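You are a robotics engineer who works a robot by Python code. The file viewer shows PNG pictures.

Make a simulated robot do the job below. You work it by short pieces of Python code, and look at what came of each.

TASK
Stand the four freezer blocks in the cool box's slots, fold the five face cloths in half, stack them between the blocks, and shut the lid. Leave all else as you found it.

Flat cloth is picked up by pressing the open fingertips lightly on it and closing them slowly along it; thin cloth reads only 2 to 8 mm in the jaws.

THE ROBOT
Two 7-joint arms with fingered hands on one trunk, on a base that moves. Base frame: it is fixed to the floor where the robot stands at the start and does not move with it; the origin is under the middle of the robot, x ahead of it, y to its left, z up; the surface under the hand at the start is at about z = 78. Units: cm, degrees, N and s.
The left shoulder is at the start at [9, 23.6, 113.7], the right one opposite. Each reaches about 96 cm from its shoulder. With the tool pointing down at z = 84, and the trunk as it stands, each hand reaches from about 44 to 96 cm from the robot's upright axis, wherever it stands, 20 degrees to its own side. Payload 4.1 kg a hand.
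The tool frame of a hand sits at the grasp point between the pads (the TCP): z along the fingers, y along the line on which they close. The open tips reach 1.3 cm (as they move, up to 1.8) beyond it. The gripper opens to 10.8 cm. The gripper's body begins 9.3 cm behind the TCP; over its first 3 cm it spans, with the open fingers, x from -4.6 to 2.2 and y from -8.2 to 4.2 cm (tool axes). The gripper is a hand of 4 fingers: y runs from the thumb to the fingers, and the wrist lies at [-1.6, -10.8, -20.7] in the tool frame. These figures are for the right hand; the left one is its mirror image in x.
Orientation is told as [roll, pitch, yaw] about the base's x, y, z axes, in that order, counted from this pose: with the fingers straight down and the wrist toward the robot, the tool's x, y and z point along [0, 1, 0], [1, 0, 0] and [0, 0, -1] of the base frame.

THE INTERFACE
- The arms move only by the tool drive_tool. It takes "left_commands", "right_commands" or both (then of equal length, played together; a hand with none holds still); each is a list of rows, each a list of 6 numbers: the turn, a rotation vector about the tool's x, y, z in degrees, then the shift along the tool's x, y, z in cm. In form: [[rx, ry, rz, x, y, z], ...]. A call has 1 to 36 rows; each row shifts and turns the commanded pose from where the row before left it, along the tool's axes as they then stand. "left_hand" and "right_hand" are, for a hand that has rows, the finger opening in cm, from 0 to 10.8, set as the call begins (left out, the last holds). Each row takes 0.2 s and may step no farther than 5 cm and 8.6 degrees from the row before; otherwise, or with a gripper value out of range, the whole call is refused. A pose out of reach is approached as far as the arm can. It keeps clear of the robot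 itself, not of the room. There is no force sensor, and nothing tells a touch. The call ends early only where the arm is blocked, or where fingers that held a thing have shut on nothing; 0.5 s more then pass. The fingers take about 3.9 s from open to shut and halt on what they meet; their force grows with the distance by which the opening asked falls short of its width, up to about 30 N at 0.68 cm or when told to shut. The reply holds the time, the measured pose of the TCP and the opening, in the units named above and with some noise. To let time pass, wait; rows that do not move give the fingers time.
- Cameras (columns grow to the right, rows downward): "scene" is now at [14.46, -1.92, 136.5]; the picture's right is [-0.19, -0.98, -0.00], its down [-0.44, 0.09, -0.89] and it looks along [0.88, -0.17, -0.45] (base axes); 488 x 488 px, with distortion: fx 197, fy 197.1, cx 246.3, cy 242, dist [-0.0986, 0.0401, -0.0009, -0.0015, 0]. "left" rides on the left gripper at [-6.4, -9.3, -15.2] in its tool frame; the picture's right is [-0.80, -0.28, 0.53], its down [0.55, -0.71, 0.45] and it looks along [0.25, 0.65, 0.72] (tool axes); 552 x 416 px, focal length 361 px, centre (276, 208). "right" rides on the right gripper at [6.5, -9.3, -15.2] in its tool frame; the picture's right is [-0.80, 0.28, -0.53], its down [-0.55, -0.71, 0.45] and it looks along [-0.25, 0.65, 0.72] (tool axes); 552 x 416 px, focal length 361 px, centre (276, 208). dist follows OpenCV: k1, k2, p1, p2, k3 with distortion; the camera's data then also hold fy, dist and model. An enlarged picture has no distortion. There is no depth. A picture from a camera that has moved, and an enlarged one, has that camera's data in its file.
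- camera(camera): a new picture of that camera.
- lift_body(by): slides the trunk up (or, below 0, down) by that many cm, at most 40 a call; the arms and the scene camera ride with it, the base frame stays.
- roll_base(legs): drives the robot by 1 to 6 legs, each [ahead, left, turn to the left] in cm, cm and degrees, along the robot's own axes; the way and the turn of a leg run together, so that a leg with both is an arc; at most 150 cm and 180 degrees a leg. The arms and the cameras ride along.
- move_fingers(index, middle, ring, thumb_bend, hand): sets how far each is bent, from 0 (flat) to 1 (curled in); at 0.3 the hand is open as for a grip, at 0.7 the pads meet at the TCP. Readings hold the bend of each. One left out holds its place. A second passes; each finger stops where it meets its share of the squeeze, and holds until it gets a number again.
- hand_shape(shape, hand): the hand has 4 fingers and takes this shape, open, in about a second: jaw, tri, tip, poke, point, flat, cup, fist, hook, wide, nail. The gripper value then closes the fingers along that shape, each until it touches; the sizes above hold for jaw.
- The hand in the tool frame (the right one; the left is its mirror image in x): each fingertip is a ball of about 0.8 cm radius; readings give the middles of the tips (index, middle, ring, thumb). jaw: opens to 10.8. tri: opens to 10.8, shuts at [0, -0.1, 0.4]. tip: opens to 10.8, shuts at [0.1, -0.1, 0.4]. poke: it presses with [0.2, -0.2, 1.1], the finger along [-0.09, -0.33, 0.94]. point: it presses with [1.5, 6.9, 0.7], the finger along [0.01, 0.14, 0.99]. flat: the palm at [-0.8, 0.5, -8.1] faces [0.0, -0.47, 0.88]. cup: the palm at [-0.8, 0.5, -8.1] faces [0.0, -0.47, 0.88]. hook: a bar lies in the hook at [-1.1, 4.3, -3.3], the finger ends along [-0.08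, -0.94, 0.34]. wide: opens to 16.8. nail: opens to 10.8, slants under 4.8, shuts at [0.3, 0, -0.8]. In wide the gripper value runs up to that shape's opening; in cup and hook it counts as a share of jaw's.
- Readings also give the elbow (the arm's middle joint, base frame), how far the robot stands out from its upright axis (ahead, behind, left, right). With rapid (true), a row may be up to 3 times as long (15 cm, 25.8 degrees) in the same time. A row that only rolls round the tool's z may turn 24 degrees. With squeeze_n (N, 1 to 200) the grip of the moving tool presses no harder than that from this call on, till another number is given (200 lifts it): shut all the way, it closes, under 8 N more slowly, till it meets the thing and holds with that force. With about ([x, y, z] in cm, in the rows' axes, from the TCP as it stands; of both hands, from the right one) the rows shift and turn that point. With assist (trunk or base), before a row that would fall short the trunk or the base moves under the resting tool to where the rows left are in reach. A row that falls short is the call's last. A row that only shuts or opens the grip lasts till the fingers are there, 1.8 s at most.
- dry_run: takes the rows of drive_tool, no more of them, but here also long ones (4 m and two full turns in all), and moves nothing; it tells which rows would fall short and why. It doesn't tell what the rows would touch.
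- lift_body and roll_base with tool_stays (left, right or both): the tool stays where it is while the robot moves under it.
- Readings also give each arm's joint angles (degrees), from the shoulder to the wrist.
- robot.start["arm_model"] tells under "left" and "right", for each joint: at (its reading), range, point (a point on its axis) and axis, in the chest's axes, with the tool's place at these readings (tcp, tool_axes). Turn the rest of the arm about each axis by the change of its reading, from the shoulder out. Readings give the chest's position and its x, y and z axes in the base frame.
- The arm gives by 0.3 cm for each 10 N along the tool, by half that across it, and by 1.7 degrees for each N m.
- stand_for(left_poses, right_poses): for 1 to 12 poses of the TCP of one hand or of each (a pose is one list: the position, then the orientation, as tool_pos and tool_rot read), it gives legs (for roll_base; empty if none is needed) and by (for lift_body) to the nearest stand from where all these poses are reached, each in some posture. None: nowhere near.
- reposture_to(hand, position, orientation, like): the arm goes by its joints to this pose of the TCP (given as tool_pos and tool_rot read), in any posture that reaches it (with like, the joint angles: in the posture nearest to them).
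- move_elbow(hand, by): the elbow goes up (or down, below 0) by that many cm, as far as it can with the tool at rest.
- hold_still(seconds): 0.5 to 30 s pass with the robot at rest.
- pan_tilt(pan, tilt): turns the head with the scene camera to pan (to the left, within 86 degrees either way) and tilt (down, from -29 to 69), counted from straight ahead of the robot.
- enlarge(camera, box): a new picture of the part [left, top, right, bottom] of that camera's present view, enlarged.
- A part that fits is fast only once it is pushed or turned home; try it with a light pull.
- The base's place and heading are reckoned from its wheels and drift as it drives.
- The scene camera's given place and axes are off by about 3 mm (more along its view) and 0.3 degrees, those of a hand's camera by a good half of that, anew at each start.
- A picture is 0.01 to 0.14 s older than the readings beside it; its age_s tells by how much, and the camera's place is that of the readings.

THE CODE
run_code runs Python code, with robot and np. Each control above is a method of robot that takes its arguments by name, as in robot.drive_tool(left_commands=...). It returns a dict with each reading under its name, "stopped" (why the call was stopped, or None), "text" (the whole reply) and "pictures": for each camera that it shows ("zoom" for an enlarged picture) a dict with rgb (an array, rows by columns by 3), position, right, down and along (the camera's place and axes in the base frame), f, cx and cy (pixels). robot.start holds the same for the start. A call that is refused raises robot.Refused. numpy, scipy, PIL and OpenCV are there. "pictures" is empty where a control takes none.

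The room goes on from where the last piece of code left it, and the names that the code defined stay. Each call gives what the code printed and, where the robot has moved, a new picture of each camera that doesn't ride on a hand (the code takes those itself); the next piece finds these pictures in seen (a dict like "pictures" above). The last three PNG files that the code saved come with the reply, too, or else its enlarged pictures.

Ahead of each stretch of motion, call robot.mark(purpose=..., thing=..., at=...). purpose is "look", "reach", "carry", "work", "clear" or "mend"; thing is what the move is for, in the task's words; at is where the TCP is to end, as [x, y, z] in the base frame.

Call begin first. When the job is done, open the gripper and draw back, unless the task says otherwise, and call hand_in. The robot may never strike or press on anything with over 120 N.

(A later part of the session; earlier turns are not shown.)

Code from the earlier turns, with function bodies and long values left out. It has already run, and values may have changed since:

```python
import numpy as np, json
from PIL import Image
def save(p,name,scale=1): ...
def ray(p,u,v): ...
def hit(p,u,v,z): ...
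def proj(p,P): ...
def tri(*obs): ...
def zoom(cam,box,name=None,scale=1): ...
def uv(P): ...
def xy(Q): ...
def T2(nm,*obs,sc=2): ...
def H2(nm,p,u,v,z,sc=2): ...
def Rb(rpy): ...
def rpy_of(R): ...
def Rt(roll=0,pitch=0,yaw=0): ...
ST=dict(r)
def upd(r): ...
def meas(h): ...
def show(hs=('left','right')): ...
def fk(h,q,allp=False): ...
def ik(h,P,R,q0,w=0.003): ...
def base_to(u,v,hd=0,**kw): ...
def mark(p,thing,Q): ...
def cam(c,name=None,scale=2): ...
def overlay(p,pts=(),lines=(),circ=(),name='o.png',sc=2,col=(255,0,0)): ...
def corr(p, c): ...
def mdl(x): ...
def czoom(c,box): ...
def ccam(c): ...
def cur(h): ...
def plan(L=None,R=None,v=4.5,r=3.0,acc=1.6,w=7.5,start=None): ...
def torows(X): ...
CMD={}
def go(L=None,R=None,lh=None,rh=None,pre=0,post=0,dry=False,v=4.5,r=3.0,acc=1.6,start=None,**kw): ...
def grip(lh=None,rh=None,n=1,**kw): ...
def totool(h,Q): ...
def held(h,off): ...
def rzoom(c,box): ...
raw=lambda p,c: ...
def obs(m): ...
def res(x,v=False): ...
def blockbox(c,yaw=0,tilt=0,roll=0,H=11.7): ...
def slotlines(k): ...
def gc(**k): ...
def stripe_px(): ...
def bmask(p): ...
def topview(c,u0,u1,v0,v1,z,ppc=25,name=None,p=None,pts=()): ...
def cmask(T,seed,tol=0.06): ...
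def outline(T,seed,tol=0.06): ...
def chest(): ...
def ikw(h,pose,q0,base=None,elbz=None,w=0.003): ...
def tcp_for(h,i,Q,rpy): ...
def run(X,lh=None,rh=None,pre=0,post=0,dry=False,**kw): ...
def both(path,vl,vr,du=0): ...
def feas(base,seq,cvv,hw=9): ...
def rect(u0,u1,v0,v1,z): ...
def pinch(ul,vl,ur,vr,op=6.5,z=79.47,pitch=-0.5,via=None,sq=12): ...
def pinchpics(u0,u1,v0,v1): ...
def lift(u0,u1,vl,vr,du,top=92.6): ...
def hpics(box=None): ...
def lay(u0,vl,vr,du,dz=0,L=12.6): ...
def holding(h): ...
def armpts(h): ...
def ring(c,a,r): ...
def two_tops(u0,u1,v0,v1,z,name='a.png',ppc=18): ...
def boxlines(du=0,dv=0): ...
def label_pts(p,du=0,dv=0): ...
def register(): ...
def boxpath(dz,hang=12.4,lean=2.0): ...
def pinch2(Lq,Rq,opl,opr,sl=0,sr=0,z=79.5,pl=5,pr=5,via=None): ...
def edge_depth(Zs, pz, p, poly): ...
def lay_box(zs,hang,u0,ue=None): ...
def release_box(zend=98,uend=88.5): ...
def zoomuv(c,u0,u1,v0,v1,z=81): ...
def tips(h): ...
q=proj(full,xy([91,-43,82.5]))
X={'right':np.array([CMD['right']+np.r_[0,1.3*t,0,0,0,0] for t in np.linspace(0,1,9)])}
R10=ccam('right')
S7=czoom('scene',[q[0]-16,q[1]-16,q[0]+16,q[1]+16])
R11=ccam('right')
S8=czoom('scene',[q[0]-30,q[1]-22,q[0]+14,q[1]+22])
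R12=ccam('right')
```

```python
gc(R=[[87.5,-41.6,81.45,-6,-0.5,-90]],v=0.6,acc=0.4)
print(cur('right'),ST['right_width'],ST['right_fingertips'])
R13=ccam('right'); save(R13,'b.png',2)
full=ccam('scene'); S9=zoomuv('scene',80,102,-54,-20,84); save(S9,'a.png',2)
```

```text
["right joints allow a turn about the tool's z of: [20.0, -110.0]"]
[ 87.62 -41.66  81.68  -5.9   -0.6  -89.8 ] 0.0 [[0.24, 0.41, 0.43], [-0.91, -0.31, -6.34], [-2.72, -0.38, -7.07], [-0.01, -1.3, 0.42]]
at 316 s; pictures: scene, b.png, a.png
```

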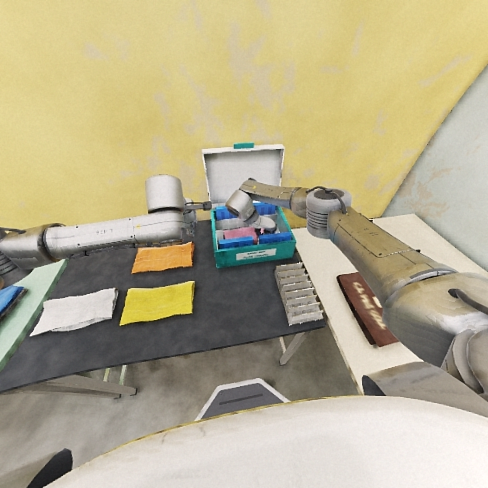

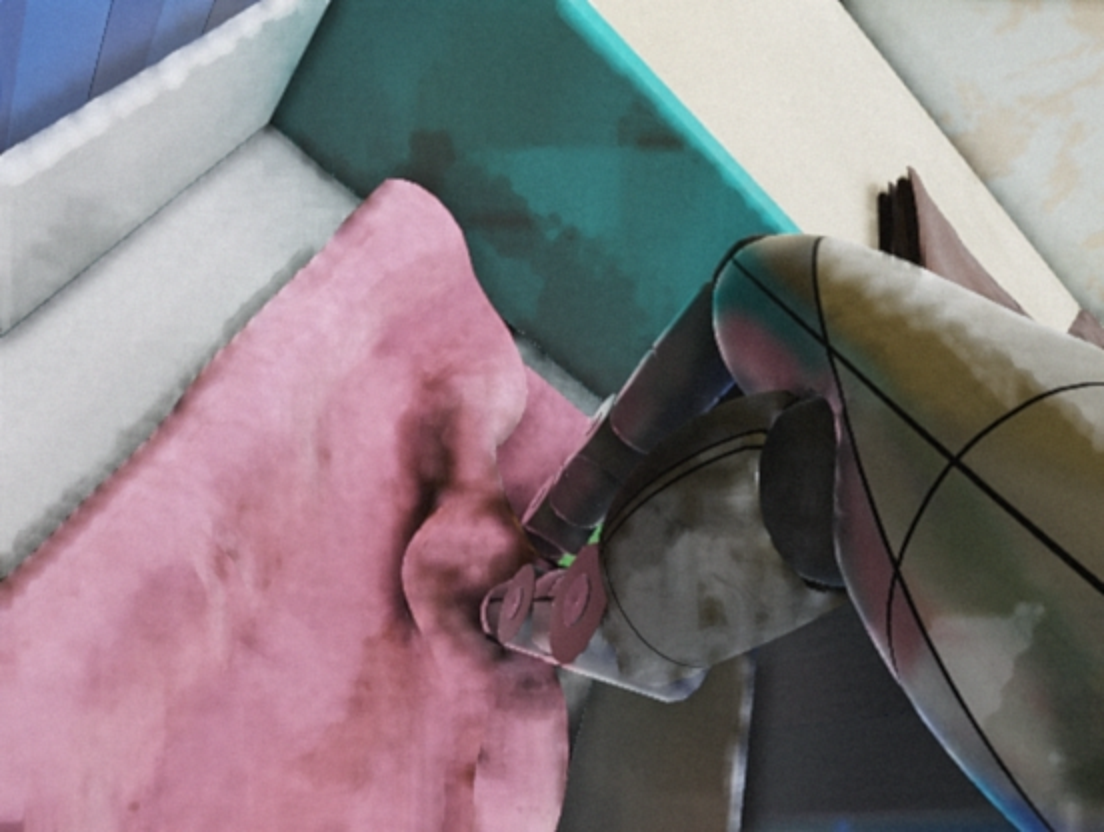

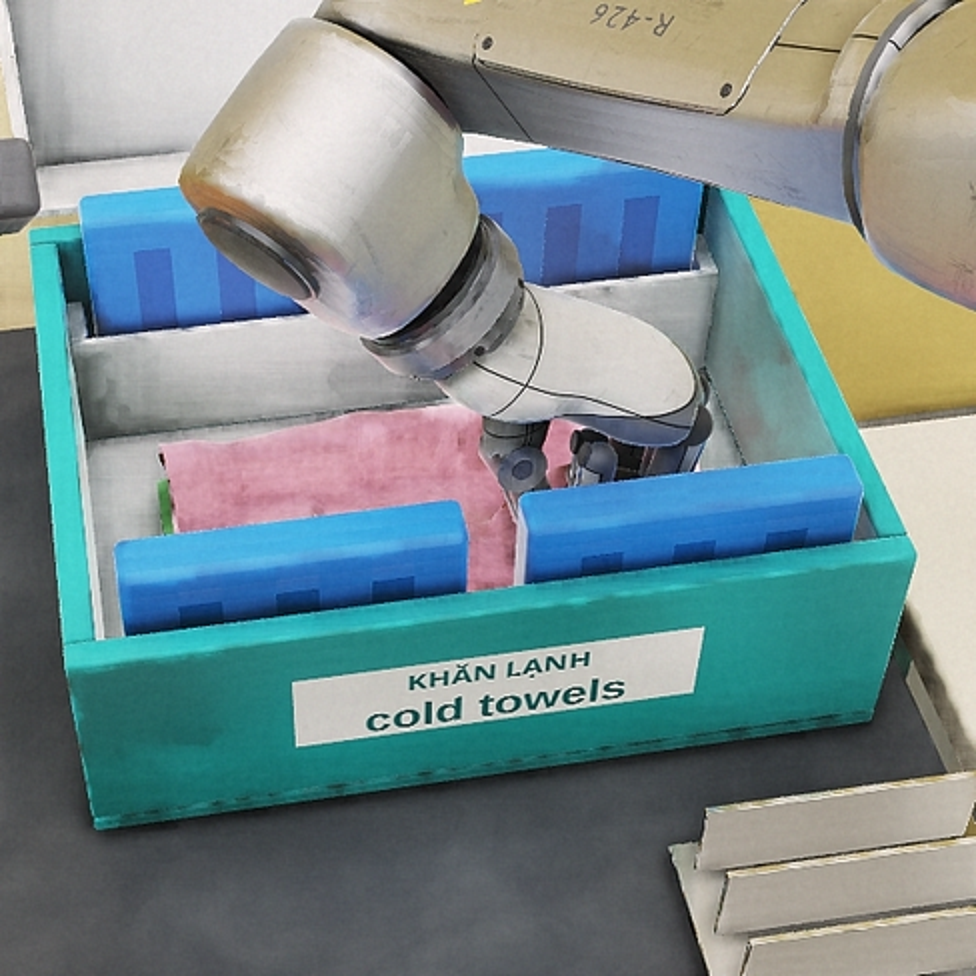

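```python
gc(R=[[88.0,-42.2,84.6,-5,-0.5,-90]],v=0.8,acc=0.5)
print(cur('right'),ST['right_width'],ST['right_fingertips'])
R14=ccam('right'); save(R14,'b.png',2)
S10=zoomuv('scene',80,102,-54,-20,84); save(S10,'a.png',2)
```

```text
["right joints allow a turn about the tool's z of: [20.0, -110.0]"]
[ 88.07 -42.28  84.61  -5.1   -0.8  -89.9 ] 0.0 [[0.23, 0.53, 0.49], [-0.91, -0.31, -6.34], [-2.72, -0.38, -7.07], [-0.01, -1.3, 0.42]]
at 317 s; pictures: scene, b.png, a.png
```

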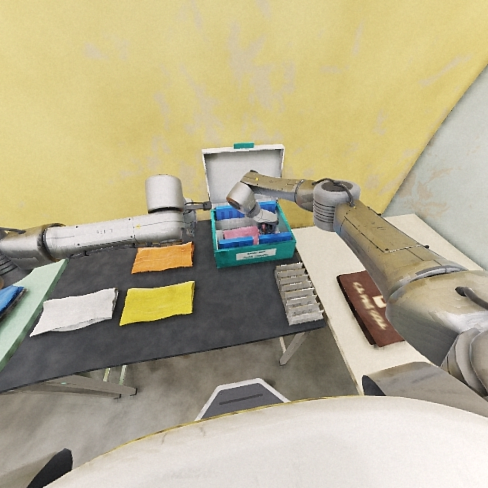

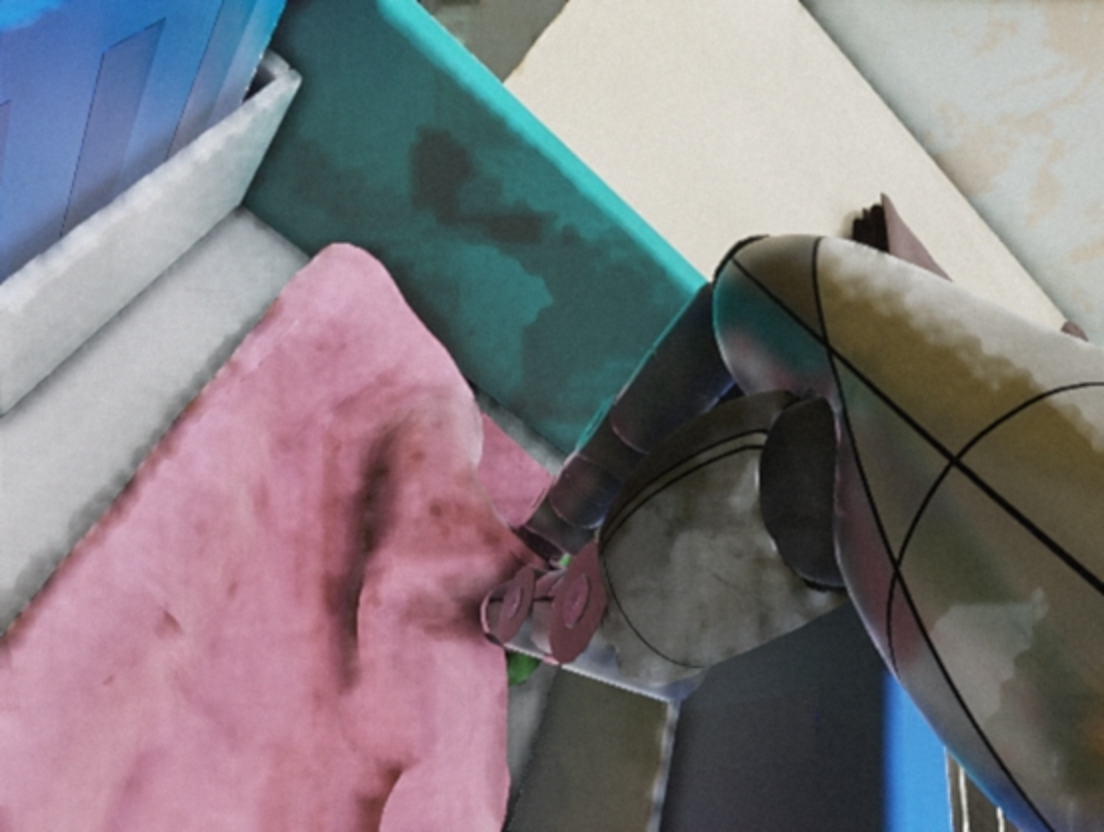

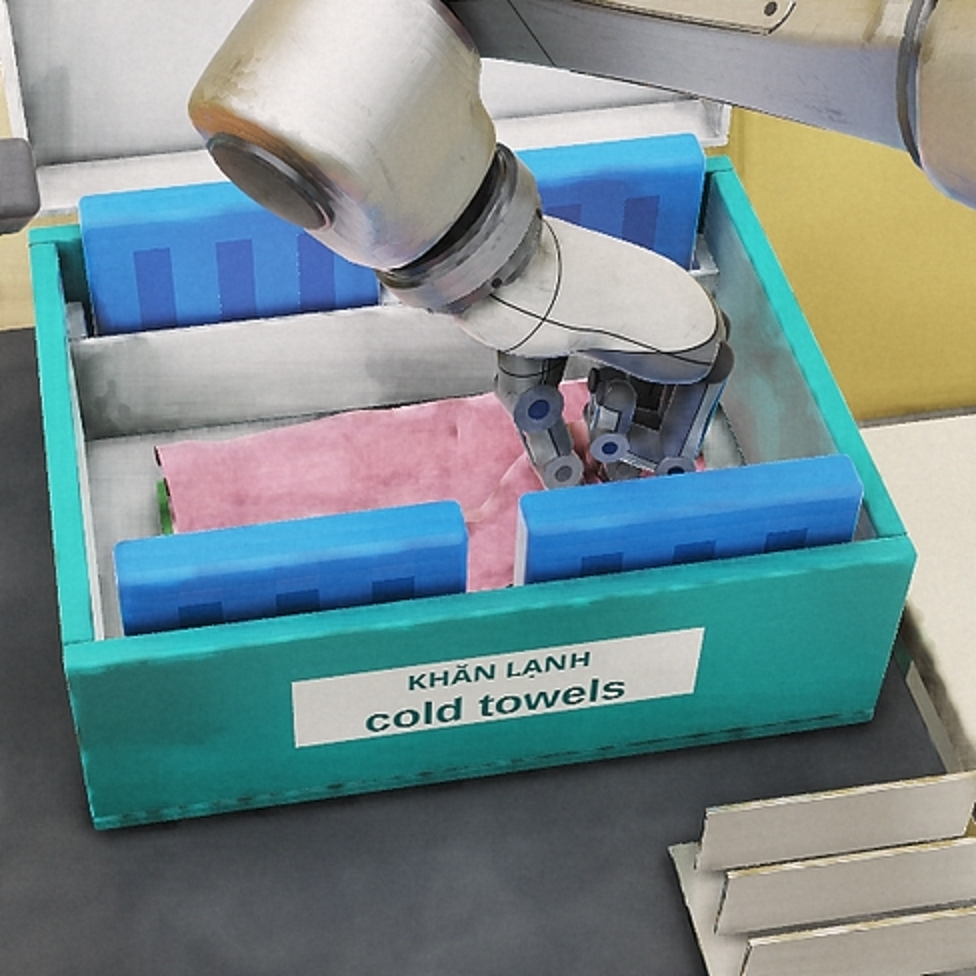

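```python
gc(R=[[89.5,-42.0,87.5,-2,-0.5,-86],[92.3,-41.6,89.8,3,-0.5,-82]],v=1.2,r=1.5,acc=0.6)
print(cur('right'),ST['right_width'],ST['right_fingertips'])
R15=ccam('right'); save(R15,'b.png',2)
S11=zoomuv('scene',80,102,-54,-20,84); save(S11,'a.png',2)
pl=zoomuv('left',84,101,-42,-20,81); save(pl,'c.png',2)
```

```text
["right joints allow a turn about the tool's z of: [30.0, -100.0]"]
[ 92.4  -41.71  89.81   2.8   -0.5  -82.  ] 0.0 [[0.23, 0.53, 0.49], [-0.91, -0.31, -6.34], [-2.72, -0.38, -7.07], [-0.01, -1.3, 0.42]]
at 319 s; pictures: scene, b.png, a.png, c.png
```

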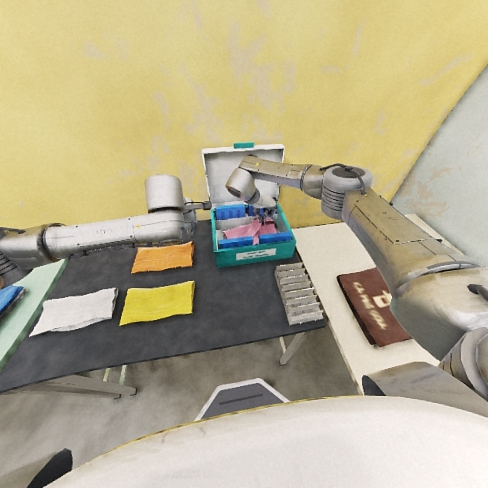

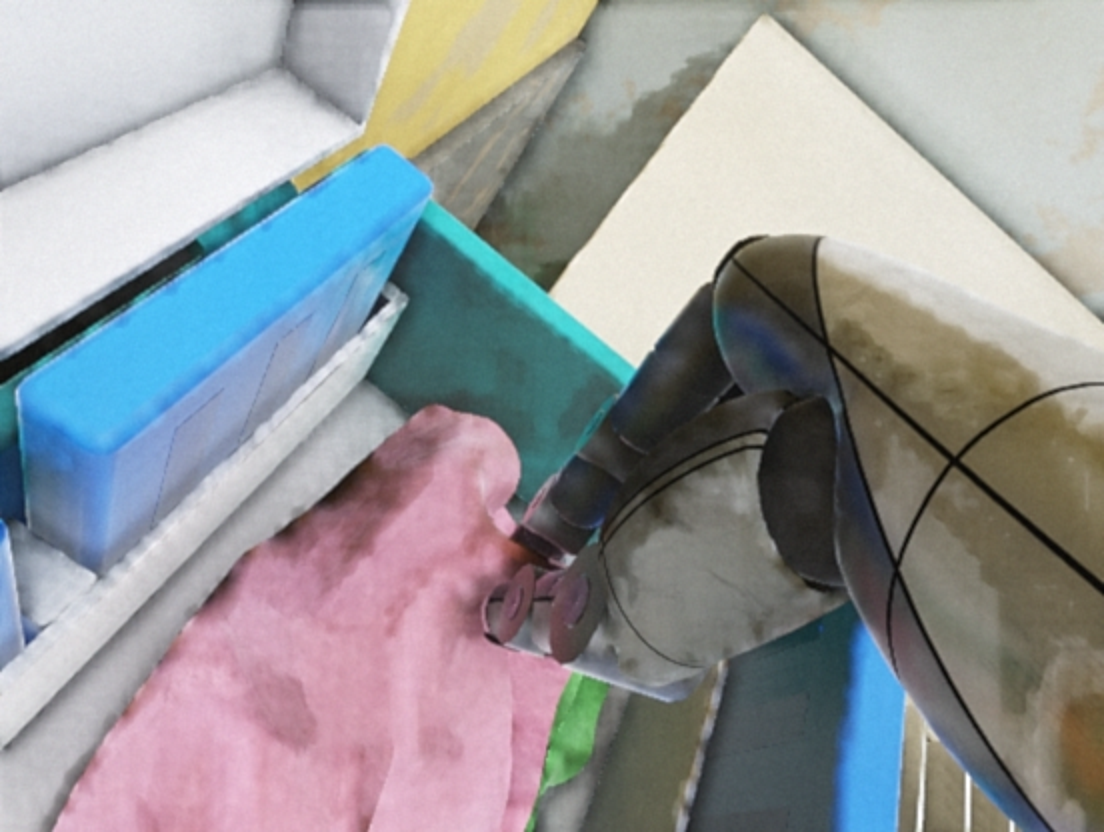

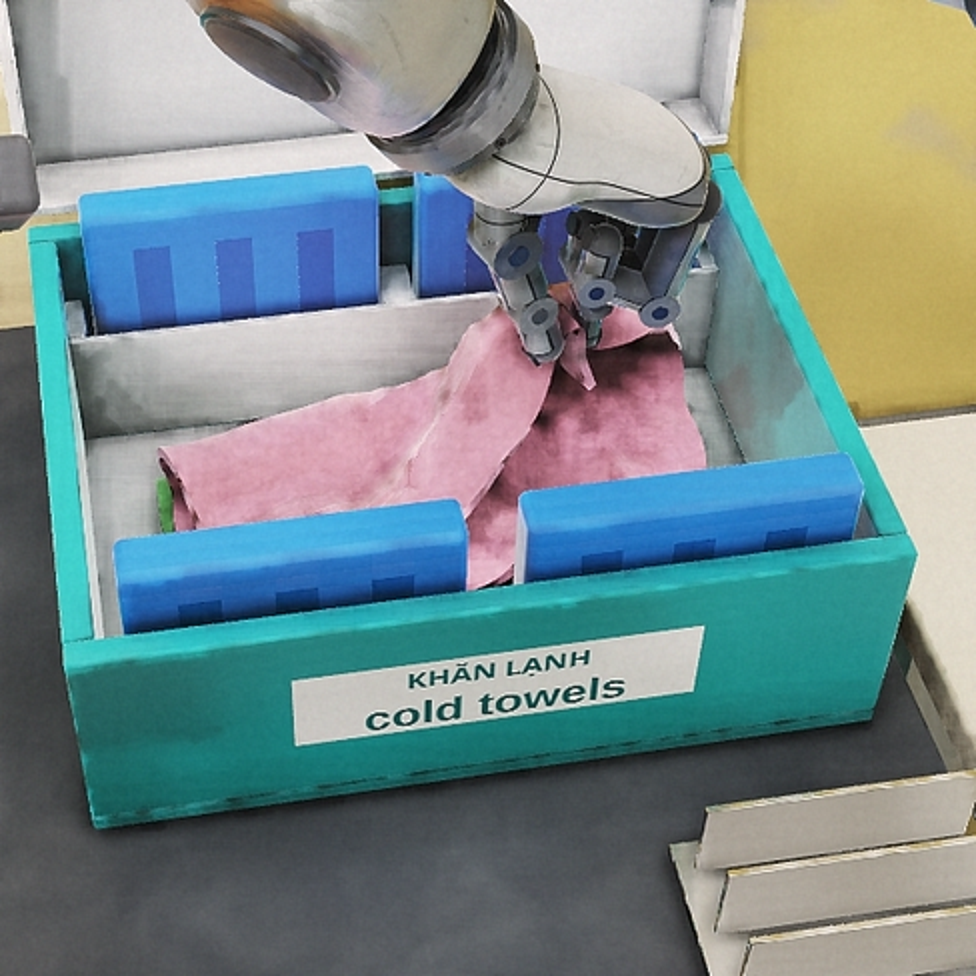

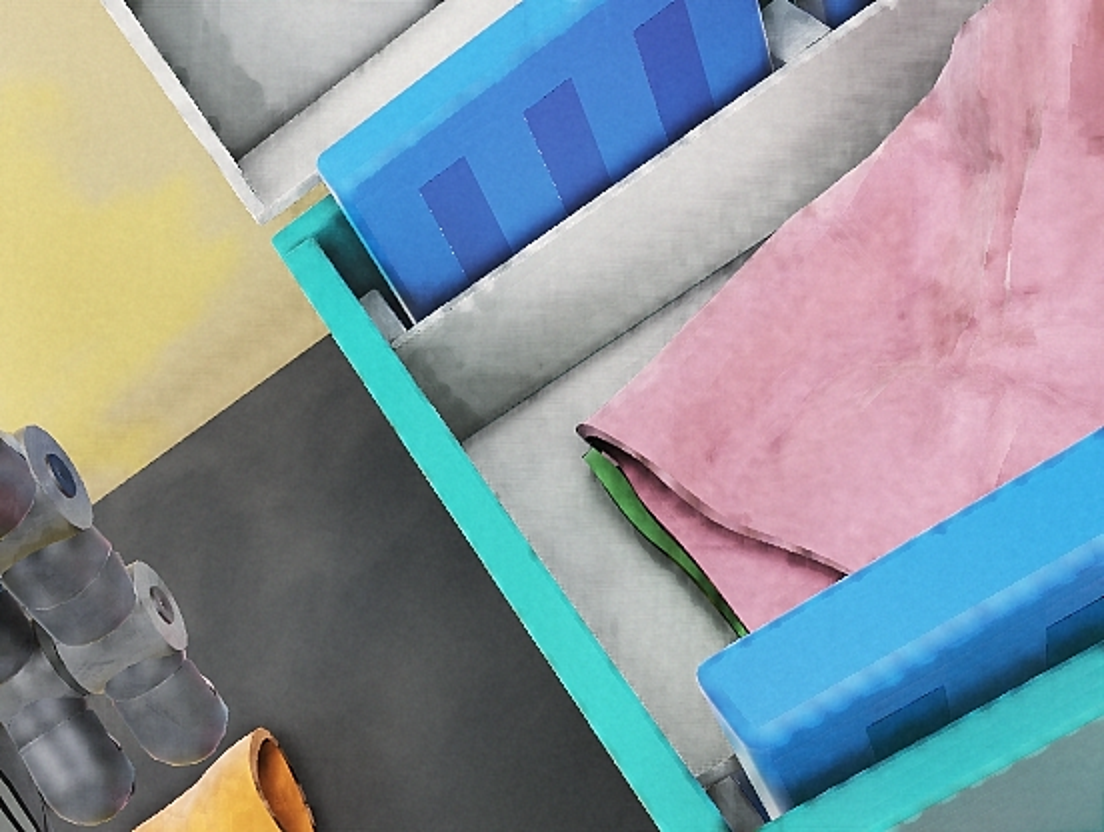

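```python
for nm,x,y in (('pink bot edge',572,675),('pink bot edge',550,750),('pink bot edge',533,820),('green edge',607,690),('green edge',585,765)): H2(nm,R15,x,y,80.2)
gc(R=[[90.0,-40.0,87.6,-1,-0.5,-86],[88.0,-39.8,84.8,-5,-0.5,-90]],v=1.1,r=1.5,acc=0.6)
print(cur('right'),ST['right_width'],ST['right_fingertips'])
R16=ccam('right'); save(R16,'b.png',2)
S12=zoomuv('scene',80,102,-54,-20,84); save(S12,'a.png',2)
pl=zoomuv('left',84,101,-42,-20,81); save(pl,'c.png',2)
```

```text
pink bot edge [ 86.39 -44.64  80.2 ]
pink bot edge [ 86.01 -41.68  80.2 ]
pink bot edge [ 85.58 -39.32  80.2 ]
green edge [ 84.74 -45.04  80.2 ]
green edge [ 84.47 -42.    80.2 ]
["right joints allow a turn about the tool's z of: [20.0, -110.0]"]
[ 88.05 -39.89  84.75  -5.1   -0.4  -90.  ] 0.0 [[0.17, 0.39, 0.49], [-0.91, -0.31, -6.34], [-2.72, -0.38, -7.07], [-0.01, -1.3, 0.42]]
at 322 s; pictures: scene, b.png, a.png, c.png
```

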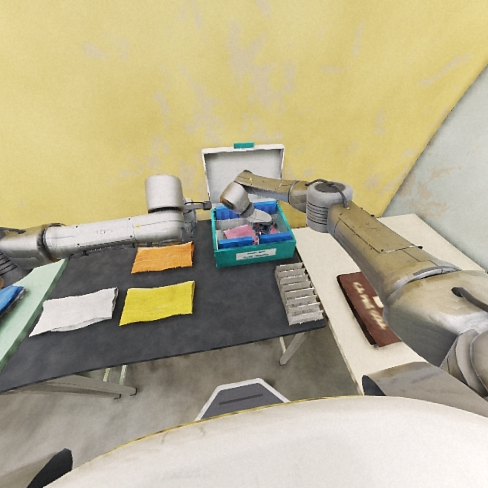

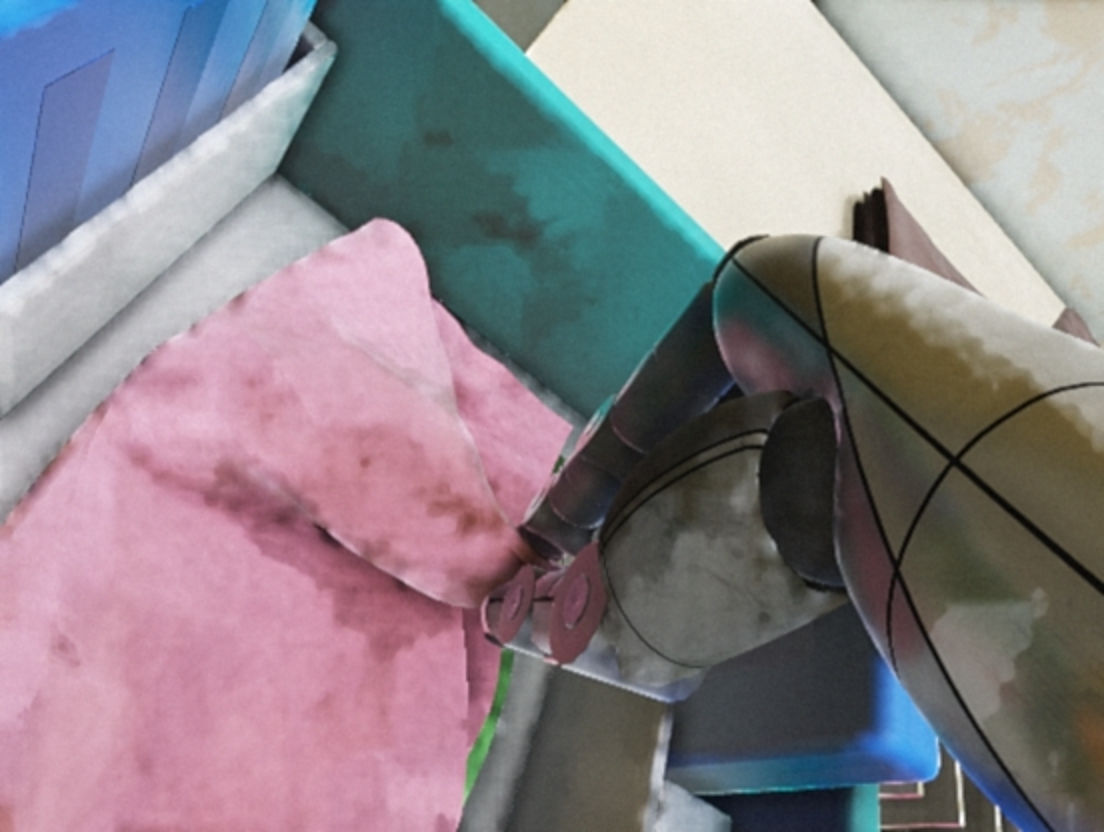

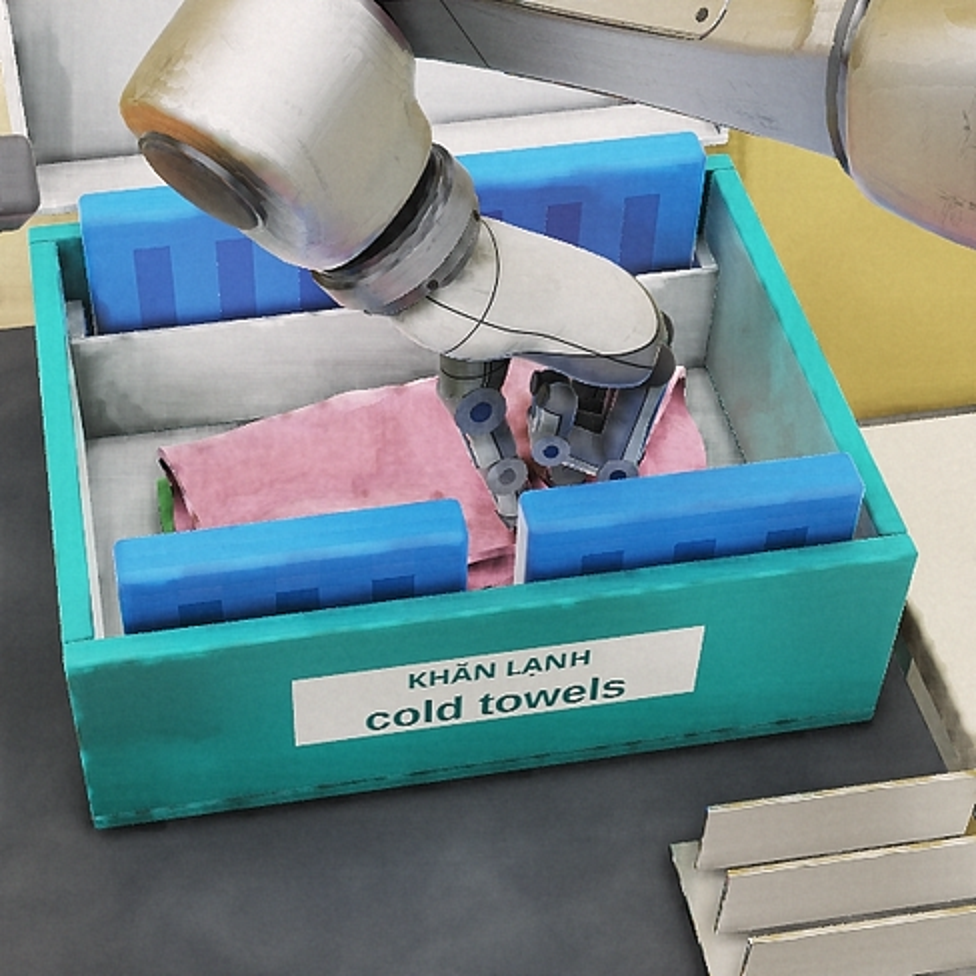

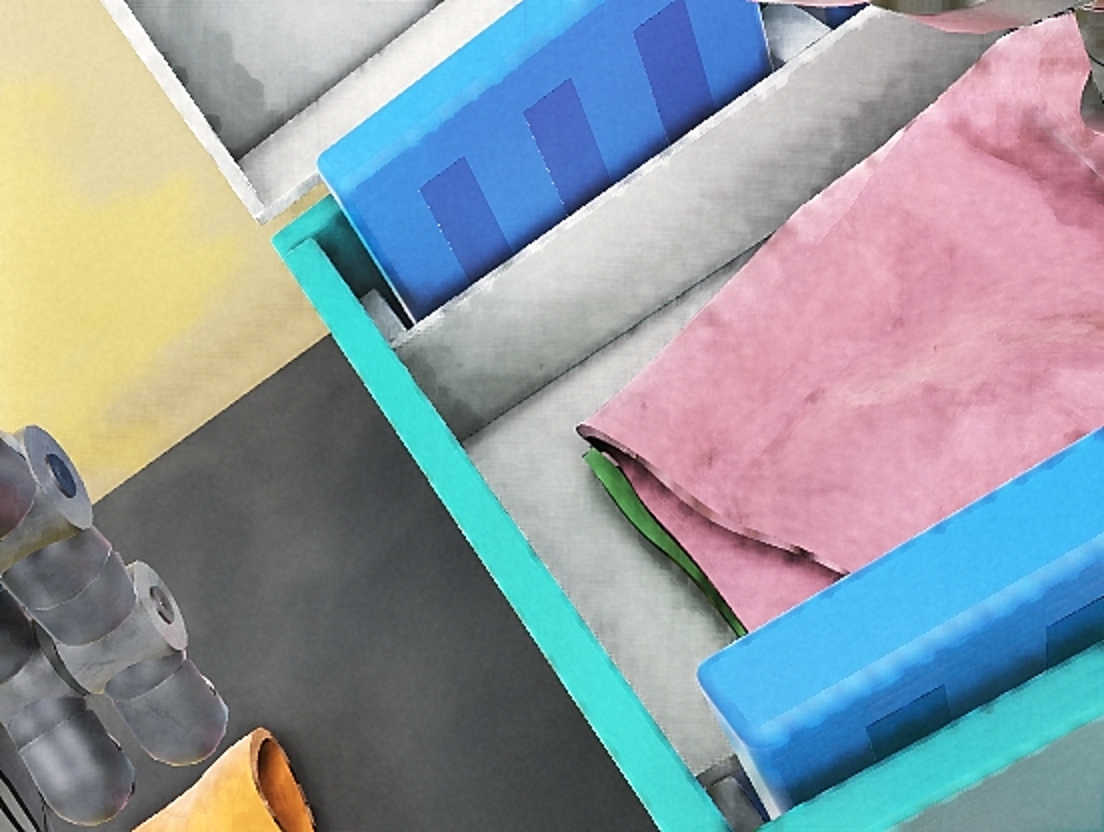

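```python
gc(R=[[87.6,-42.2,83.8,-6,-0.5,-90],[87.3,-43.2,82.5,-7,-0.5,-90]],v=0.9,r=1.0,acc=0.5)
X={'right':np.array([CMD['right']+np.r_[0,-1.0*t,0,0,0,0] for t in np.linspace(0,1,7)])}
run(X,rh=4.0,post=4)
print(cur('right'),ST['right_width'])
R17=ccam('right'); save(R17,'b.png',2)
mark('clear','pink face cloth',[89.5,-44.7,97])
gc(R=[[87.6,-44.0,87,-7,0,-90],[88.5,-44,94,-5,0,-70],[89.3,-44.5,96.5,-2,0,-30],[89.8,-44.7,97,0,0,8]],v=[2,3.5,4,4],r=2.5)
R18=ccam('right'); save(R18,'c.png',2)
topview('right',80,103,-54,-18,80.6,ppc=28,name='a.png',p=R18)
```

```text
["right joints allow a turn about the tool's z of: [20.0, -110.0]"]
["right joints allow a turn about the tool's z of: [20.0, -110.0]"]
[ 87.41 -44.34  82.52  -6.9   -0.5  -89.9 ] 3.95
["right joints allow a turn about the tool's z of: [150.0, -10.0]"]
at 331 s; pictures: scene, b.png, c.png, a.png
```

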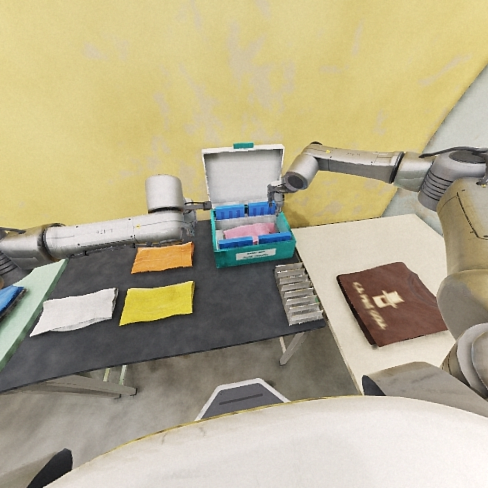

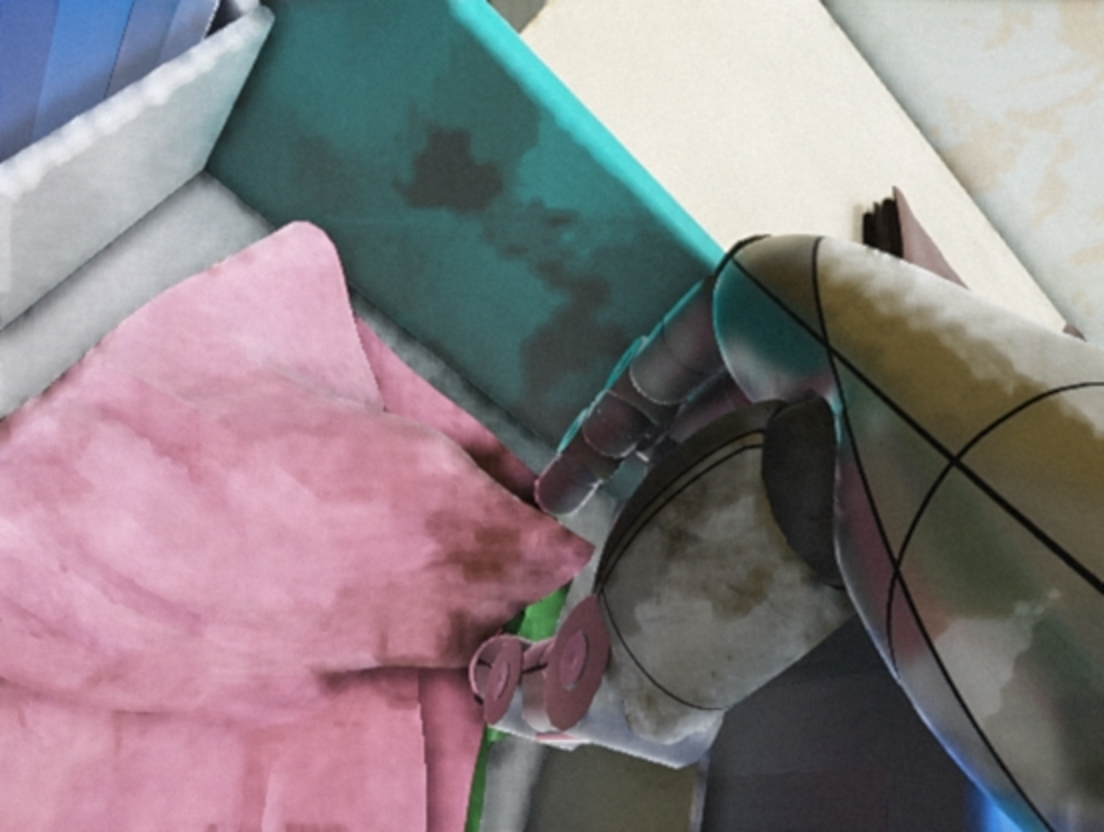

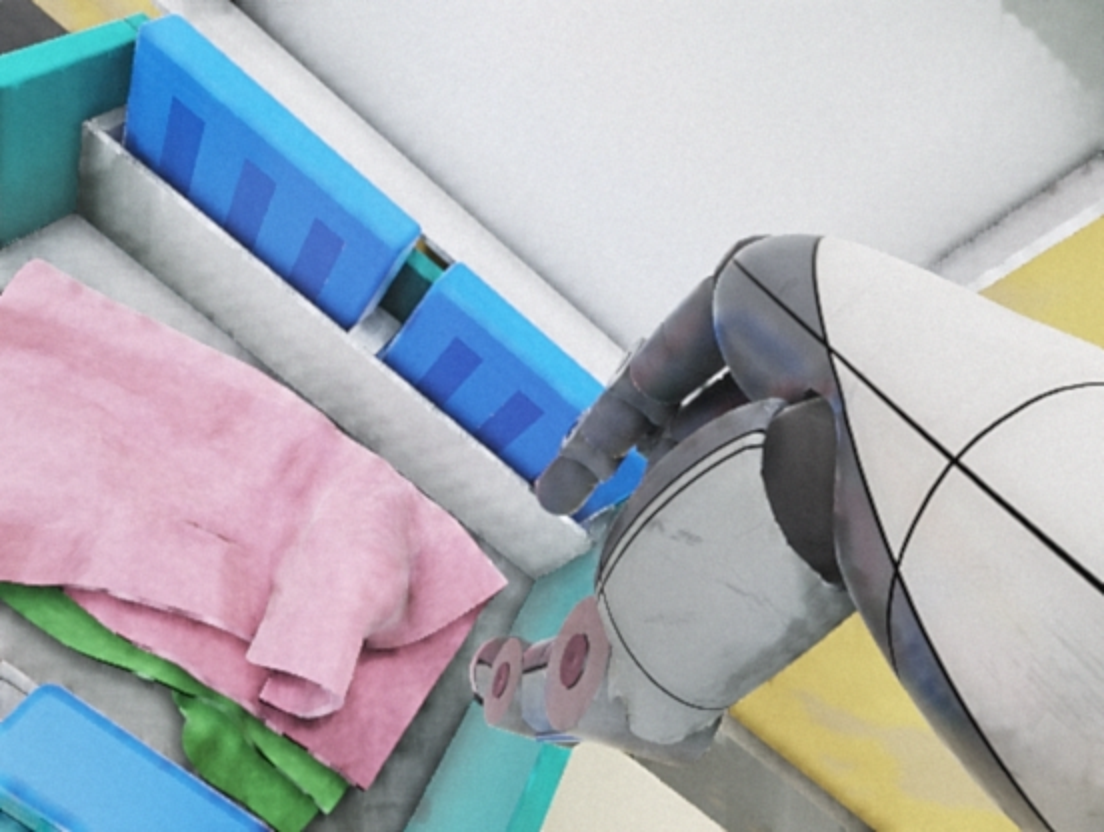

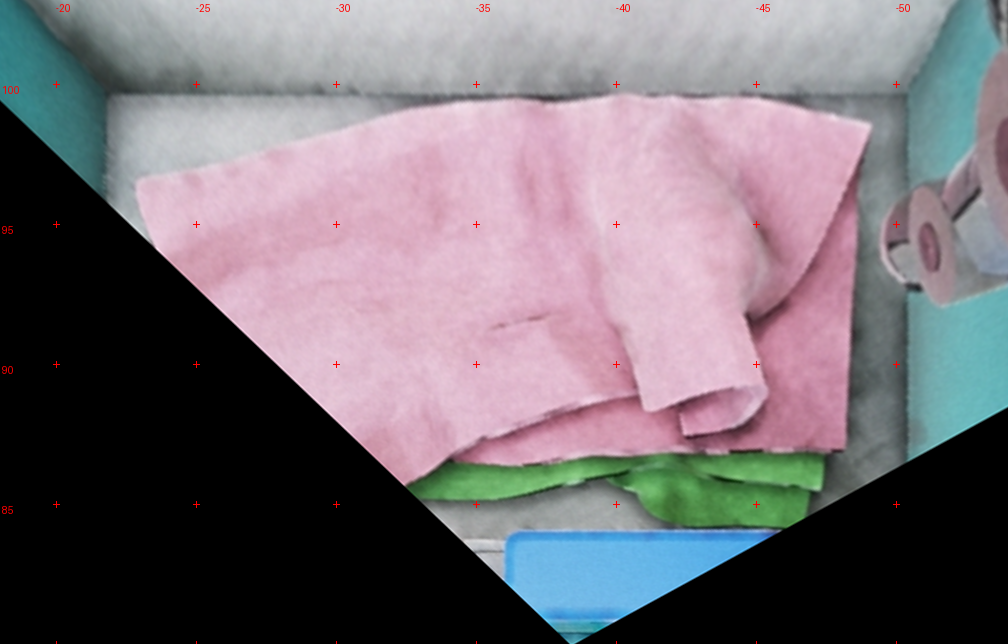

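```python
mark('mend','pink face cloth',[88.5,-26.5,97])
gc(L=[[88.5,-26.5,97,0,0,0]],v=3.5)
L19=ccam('left'); save(L19,'b.png',2)
R19=ccam('right')
ims=[]
for p in (L19,R19):
    topview('right',80,103,-54,-18,80.6,ppc=24,name='/tmp/t.png',p=p); ims.append(np.array(Image.open('/tmp/t.png')))
Image.fromarray(np.vstack(ims)).save('a.png')
S13=zoomuv('scene',80,102,-54,-20,84); save(S13,'c.png',2)
```

```text
["left joints allow a turn about the tool's z of: [120.0, -50.0]"]
at 333 s; pictures: scene, t.png, a.png, c.png
```

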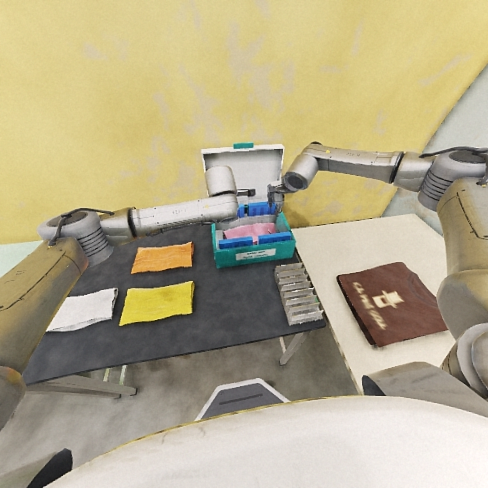

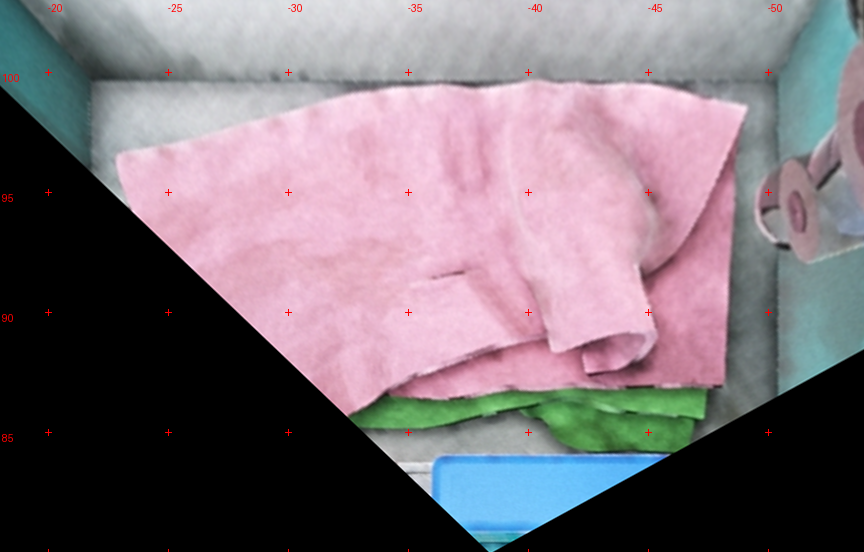

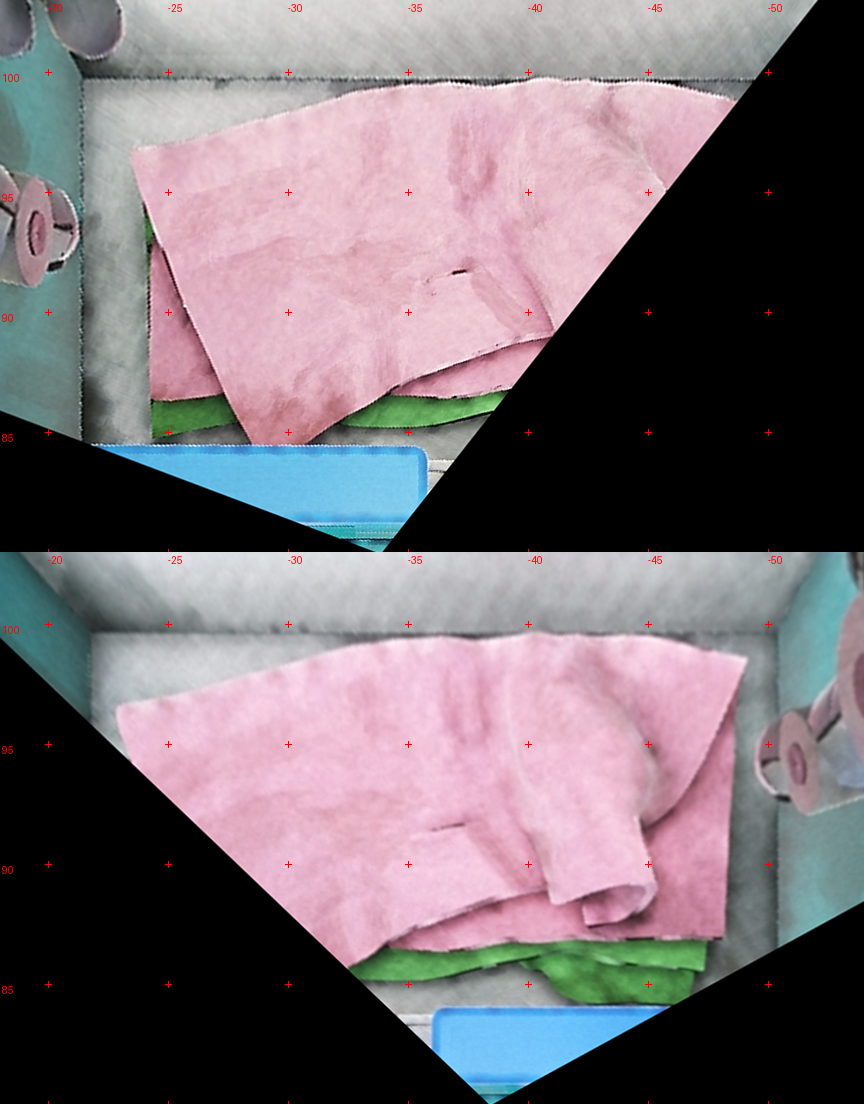

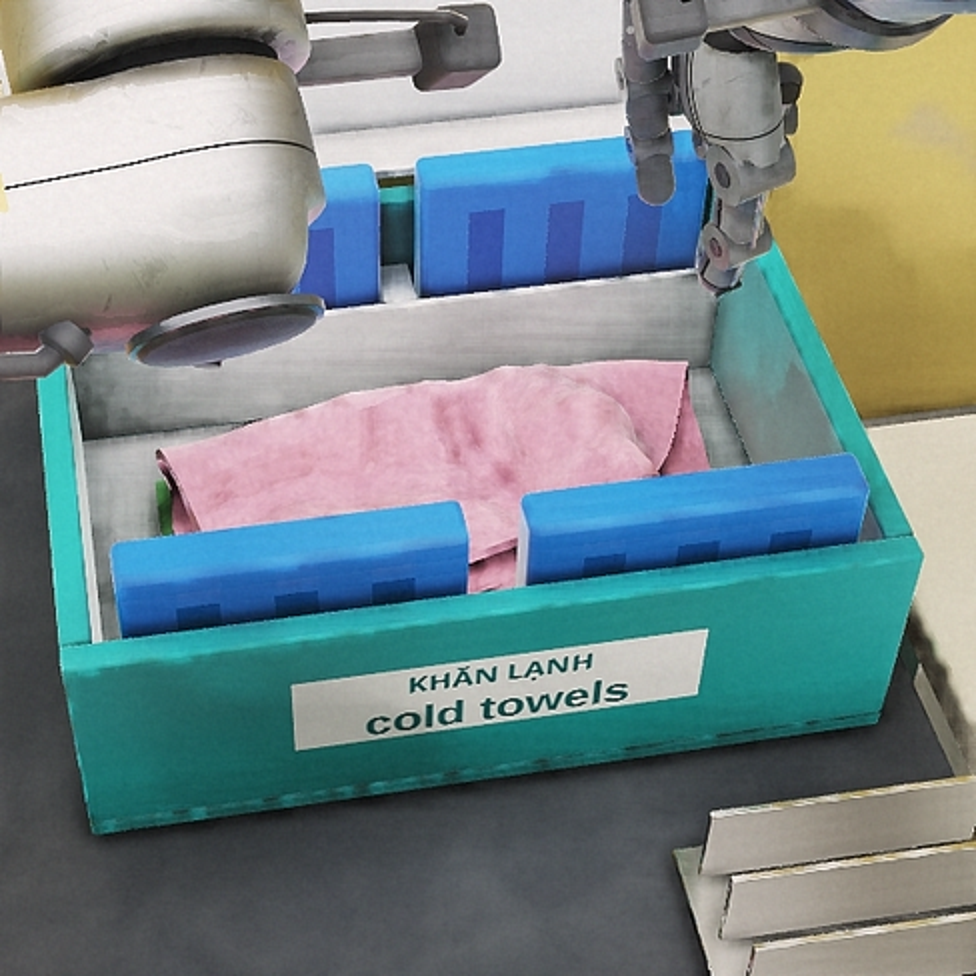

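```python
def peg(h,Q,rpy,t):
    return list(uv(xy(Q)-Rt(*rpy)@np.array(t,float)))+list(rpy)
tL=[0,0.8,0.4]; tR=[0.1,0.0,0.4]
L0=peg('left',[86.9,-29.9,81.05],(-4,22,-10),tL); L1=peg('left',[88.7,-26.2,81.05],(-4,20,-24),tL)
Rp0=peg('right',[90.0,-46.8,80.6],(-5,5,6),tR)
def up(p,d,du=0): p=list(p); p[2]+=d; p[0]+=du; return p
def pts(pose,P): return np.array([uv(xy(pose[:3])+Rt(*pose[3:])@np.array(t,float)) for t in P]).round(1).tolist()
PL=[[-6.4,-9.3,-15.2],[-2.2,-8.2,-9.3],[4.6,-8.2,-9.3],[0,-5.9,-6],[0,-4.5,-3],[3.8,4,-3.5],[1.6,-10.8,-20.7]]
PR=[[-a,b,c] for a,b,c in PL]
print(pts(L0,PL)); print(pts(L1,PL)); print(pts(Rp0,PR))
gc(L=[up(L0,10,1.5),up(L0,2),L0,L1],R=[up(Rp0,10),up(Rp0,2),Rp0,Rp0],dry=True)
```

```text
[[82.7, -34.5, 99.7], [82.0, -30.6, 93.5], [83.0, -23.9, 93.1], [83.2, -28.8, 89.5], [83.4, -29.0, 86.2], [91.9, -26.6, 83.2], [84.6, -26.4, 104.8]]
[[82.9, -29.4, 99.5], [83.4, -25.5, 93.4], [86.0, -19.3, 92.9], [85.1, -24.1, 89.3], [85.3, -24.4, 86.0], [94.2, -24.2, 83.4], [86.5, -21.9, 104.7]]
[[81.3, -40.0, 96.3], [82.4, -44.6, 90.8], [83.2, -51.4, 91.3], [84.7, -46.9, 87.5], [85.8, -47.0, 84.4], [94.7, -49.9, 84.5], [81.1, -47.6, 102.6]]
11 every row is in reach
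left fingertips at the last pose, as now bent (base frame): [[92.6, 13.4, 80.7], [92.6, 15.3, 80.6], [92.6, 17.0, 80.9], [88.6, 14.3, 82.2]]
right fingertips at the last pose, as now bent (base frame): [[103.9, -2.6, 80.2], [101.8, -4.3, 86.1], [102.4, -5.9, 87.2], [99.3, -5.6, 80.9]]
at 333 s; pictures: scene
```

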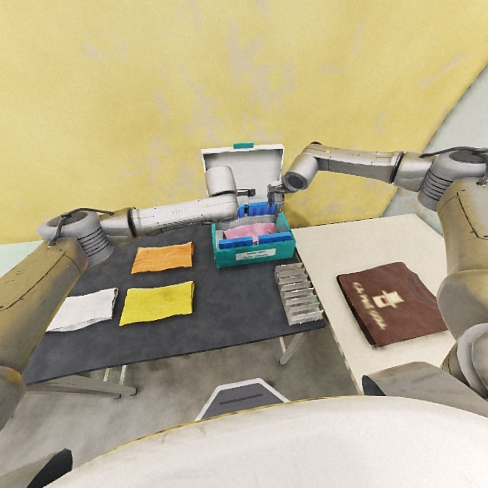

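```python
L1=peg('left',[88.7,-26.2,81.05],(-3,14,-24),tL); Rp0=peg('right',[90.4,-46.8,80.6],(-5,7,6),tR)
print(pts(L1,PL)); print(pts(Rp0,PR))
mark('mend','pink face cloth',L1[:3])
gc(L=[up(L0,9,1.5),up(L0,2.0)],R=[up(Rp0,9),up(Rp0,2.0)],lh=0,rh=0,v=[2.5,1.6],r=2,acc=0.8,post=2)
print(tips('left'),tips('right'))
L20=ccam('left');R20=ccam('right'); Image.fromarray(np.hstack([L20['rgb'],R20['rgb']])).resize((1656,624),Image.LANCZOS).save('a.png')
```

```text
[[81.0, -28.9, 98.9], [82.2, -25.2, 92.7], [84.9, -18.9, 92.4], [84.3, -23.9, 88.9], [84.8, -24.3, 85.6], [94.0, -24.2, 83.9], [84.2, -21.2, 104.2]]
[[82.2, -40.0, 96.6], [83.1, -44.6, 91.0], [83.9, -51.3, 91.6], [85.3, -46.9, 87.7], [86.3, -47.0, 84.5], [95.2, -49.9, 84.3], [82.3, -47.5, 102.9]]
["left joints allow a turn about the tool's z of: [60.0, -40.0]", "right joints allow a turn about the tool's z of: [30.0, -10.0]"]
[[ 86.36 -30.61  83.18]
 [ 86.62 -28.75  83.18]
 [ 87.19 -27.13  83.35]
 [ 85.69 -29.74  83.65]] [[ 90.91 -46.75  82.43]
 [ 90.93 -47.37  88.61]
 [ 90.93 -49.15  89.63]
 [ 89.75 -47.11  82.66]]
at 338 s; pictures: scene, a.png
```

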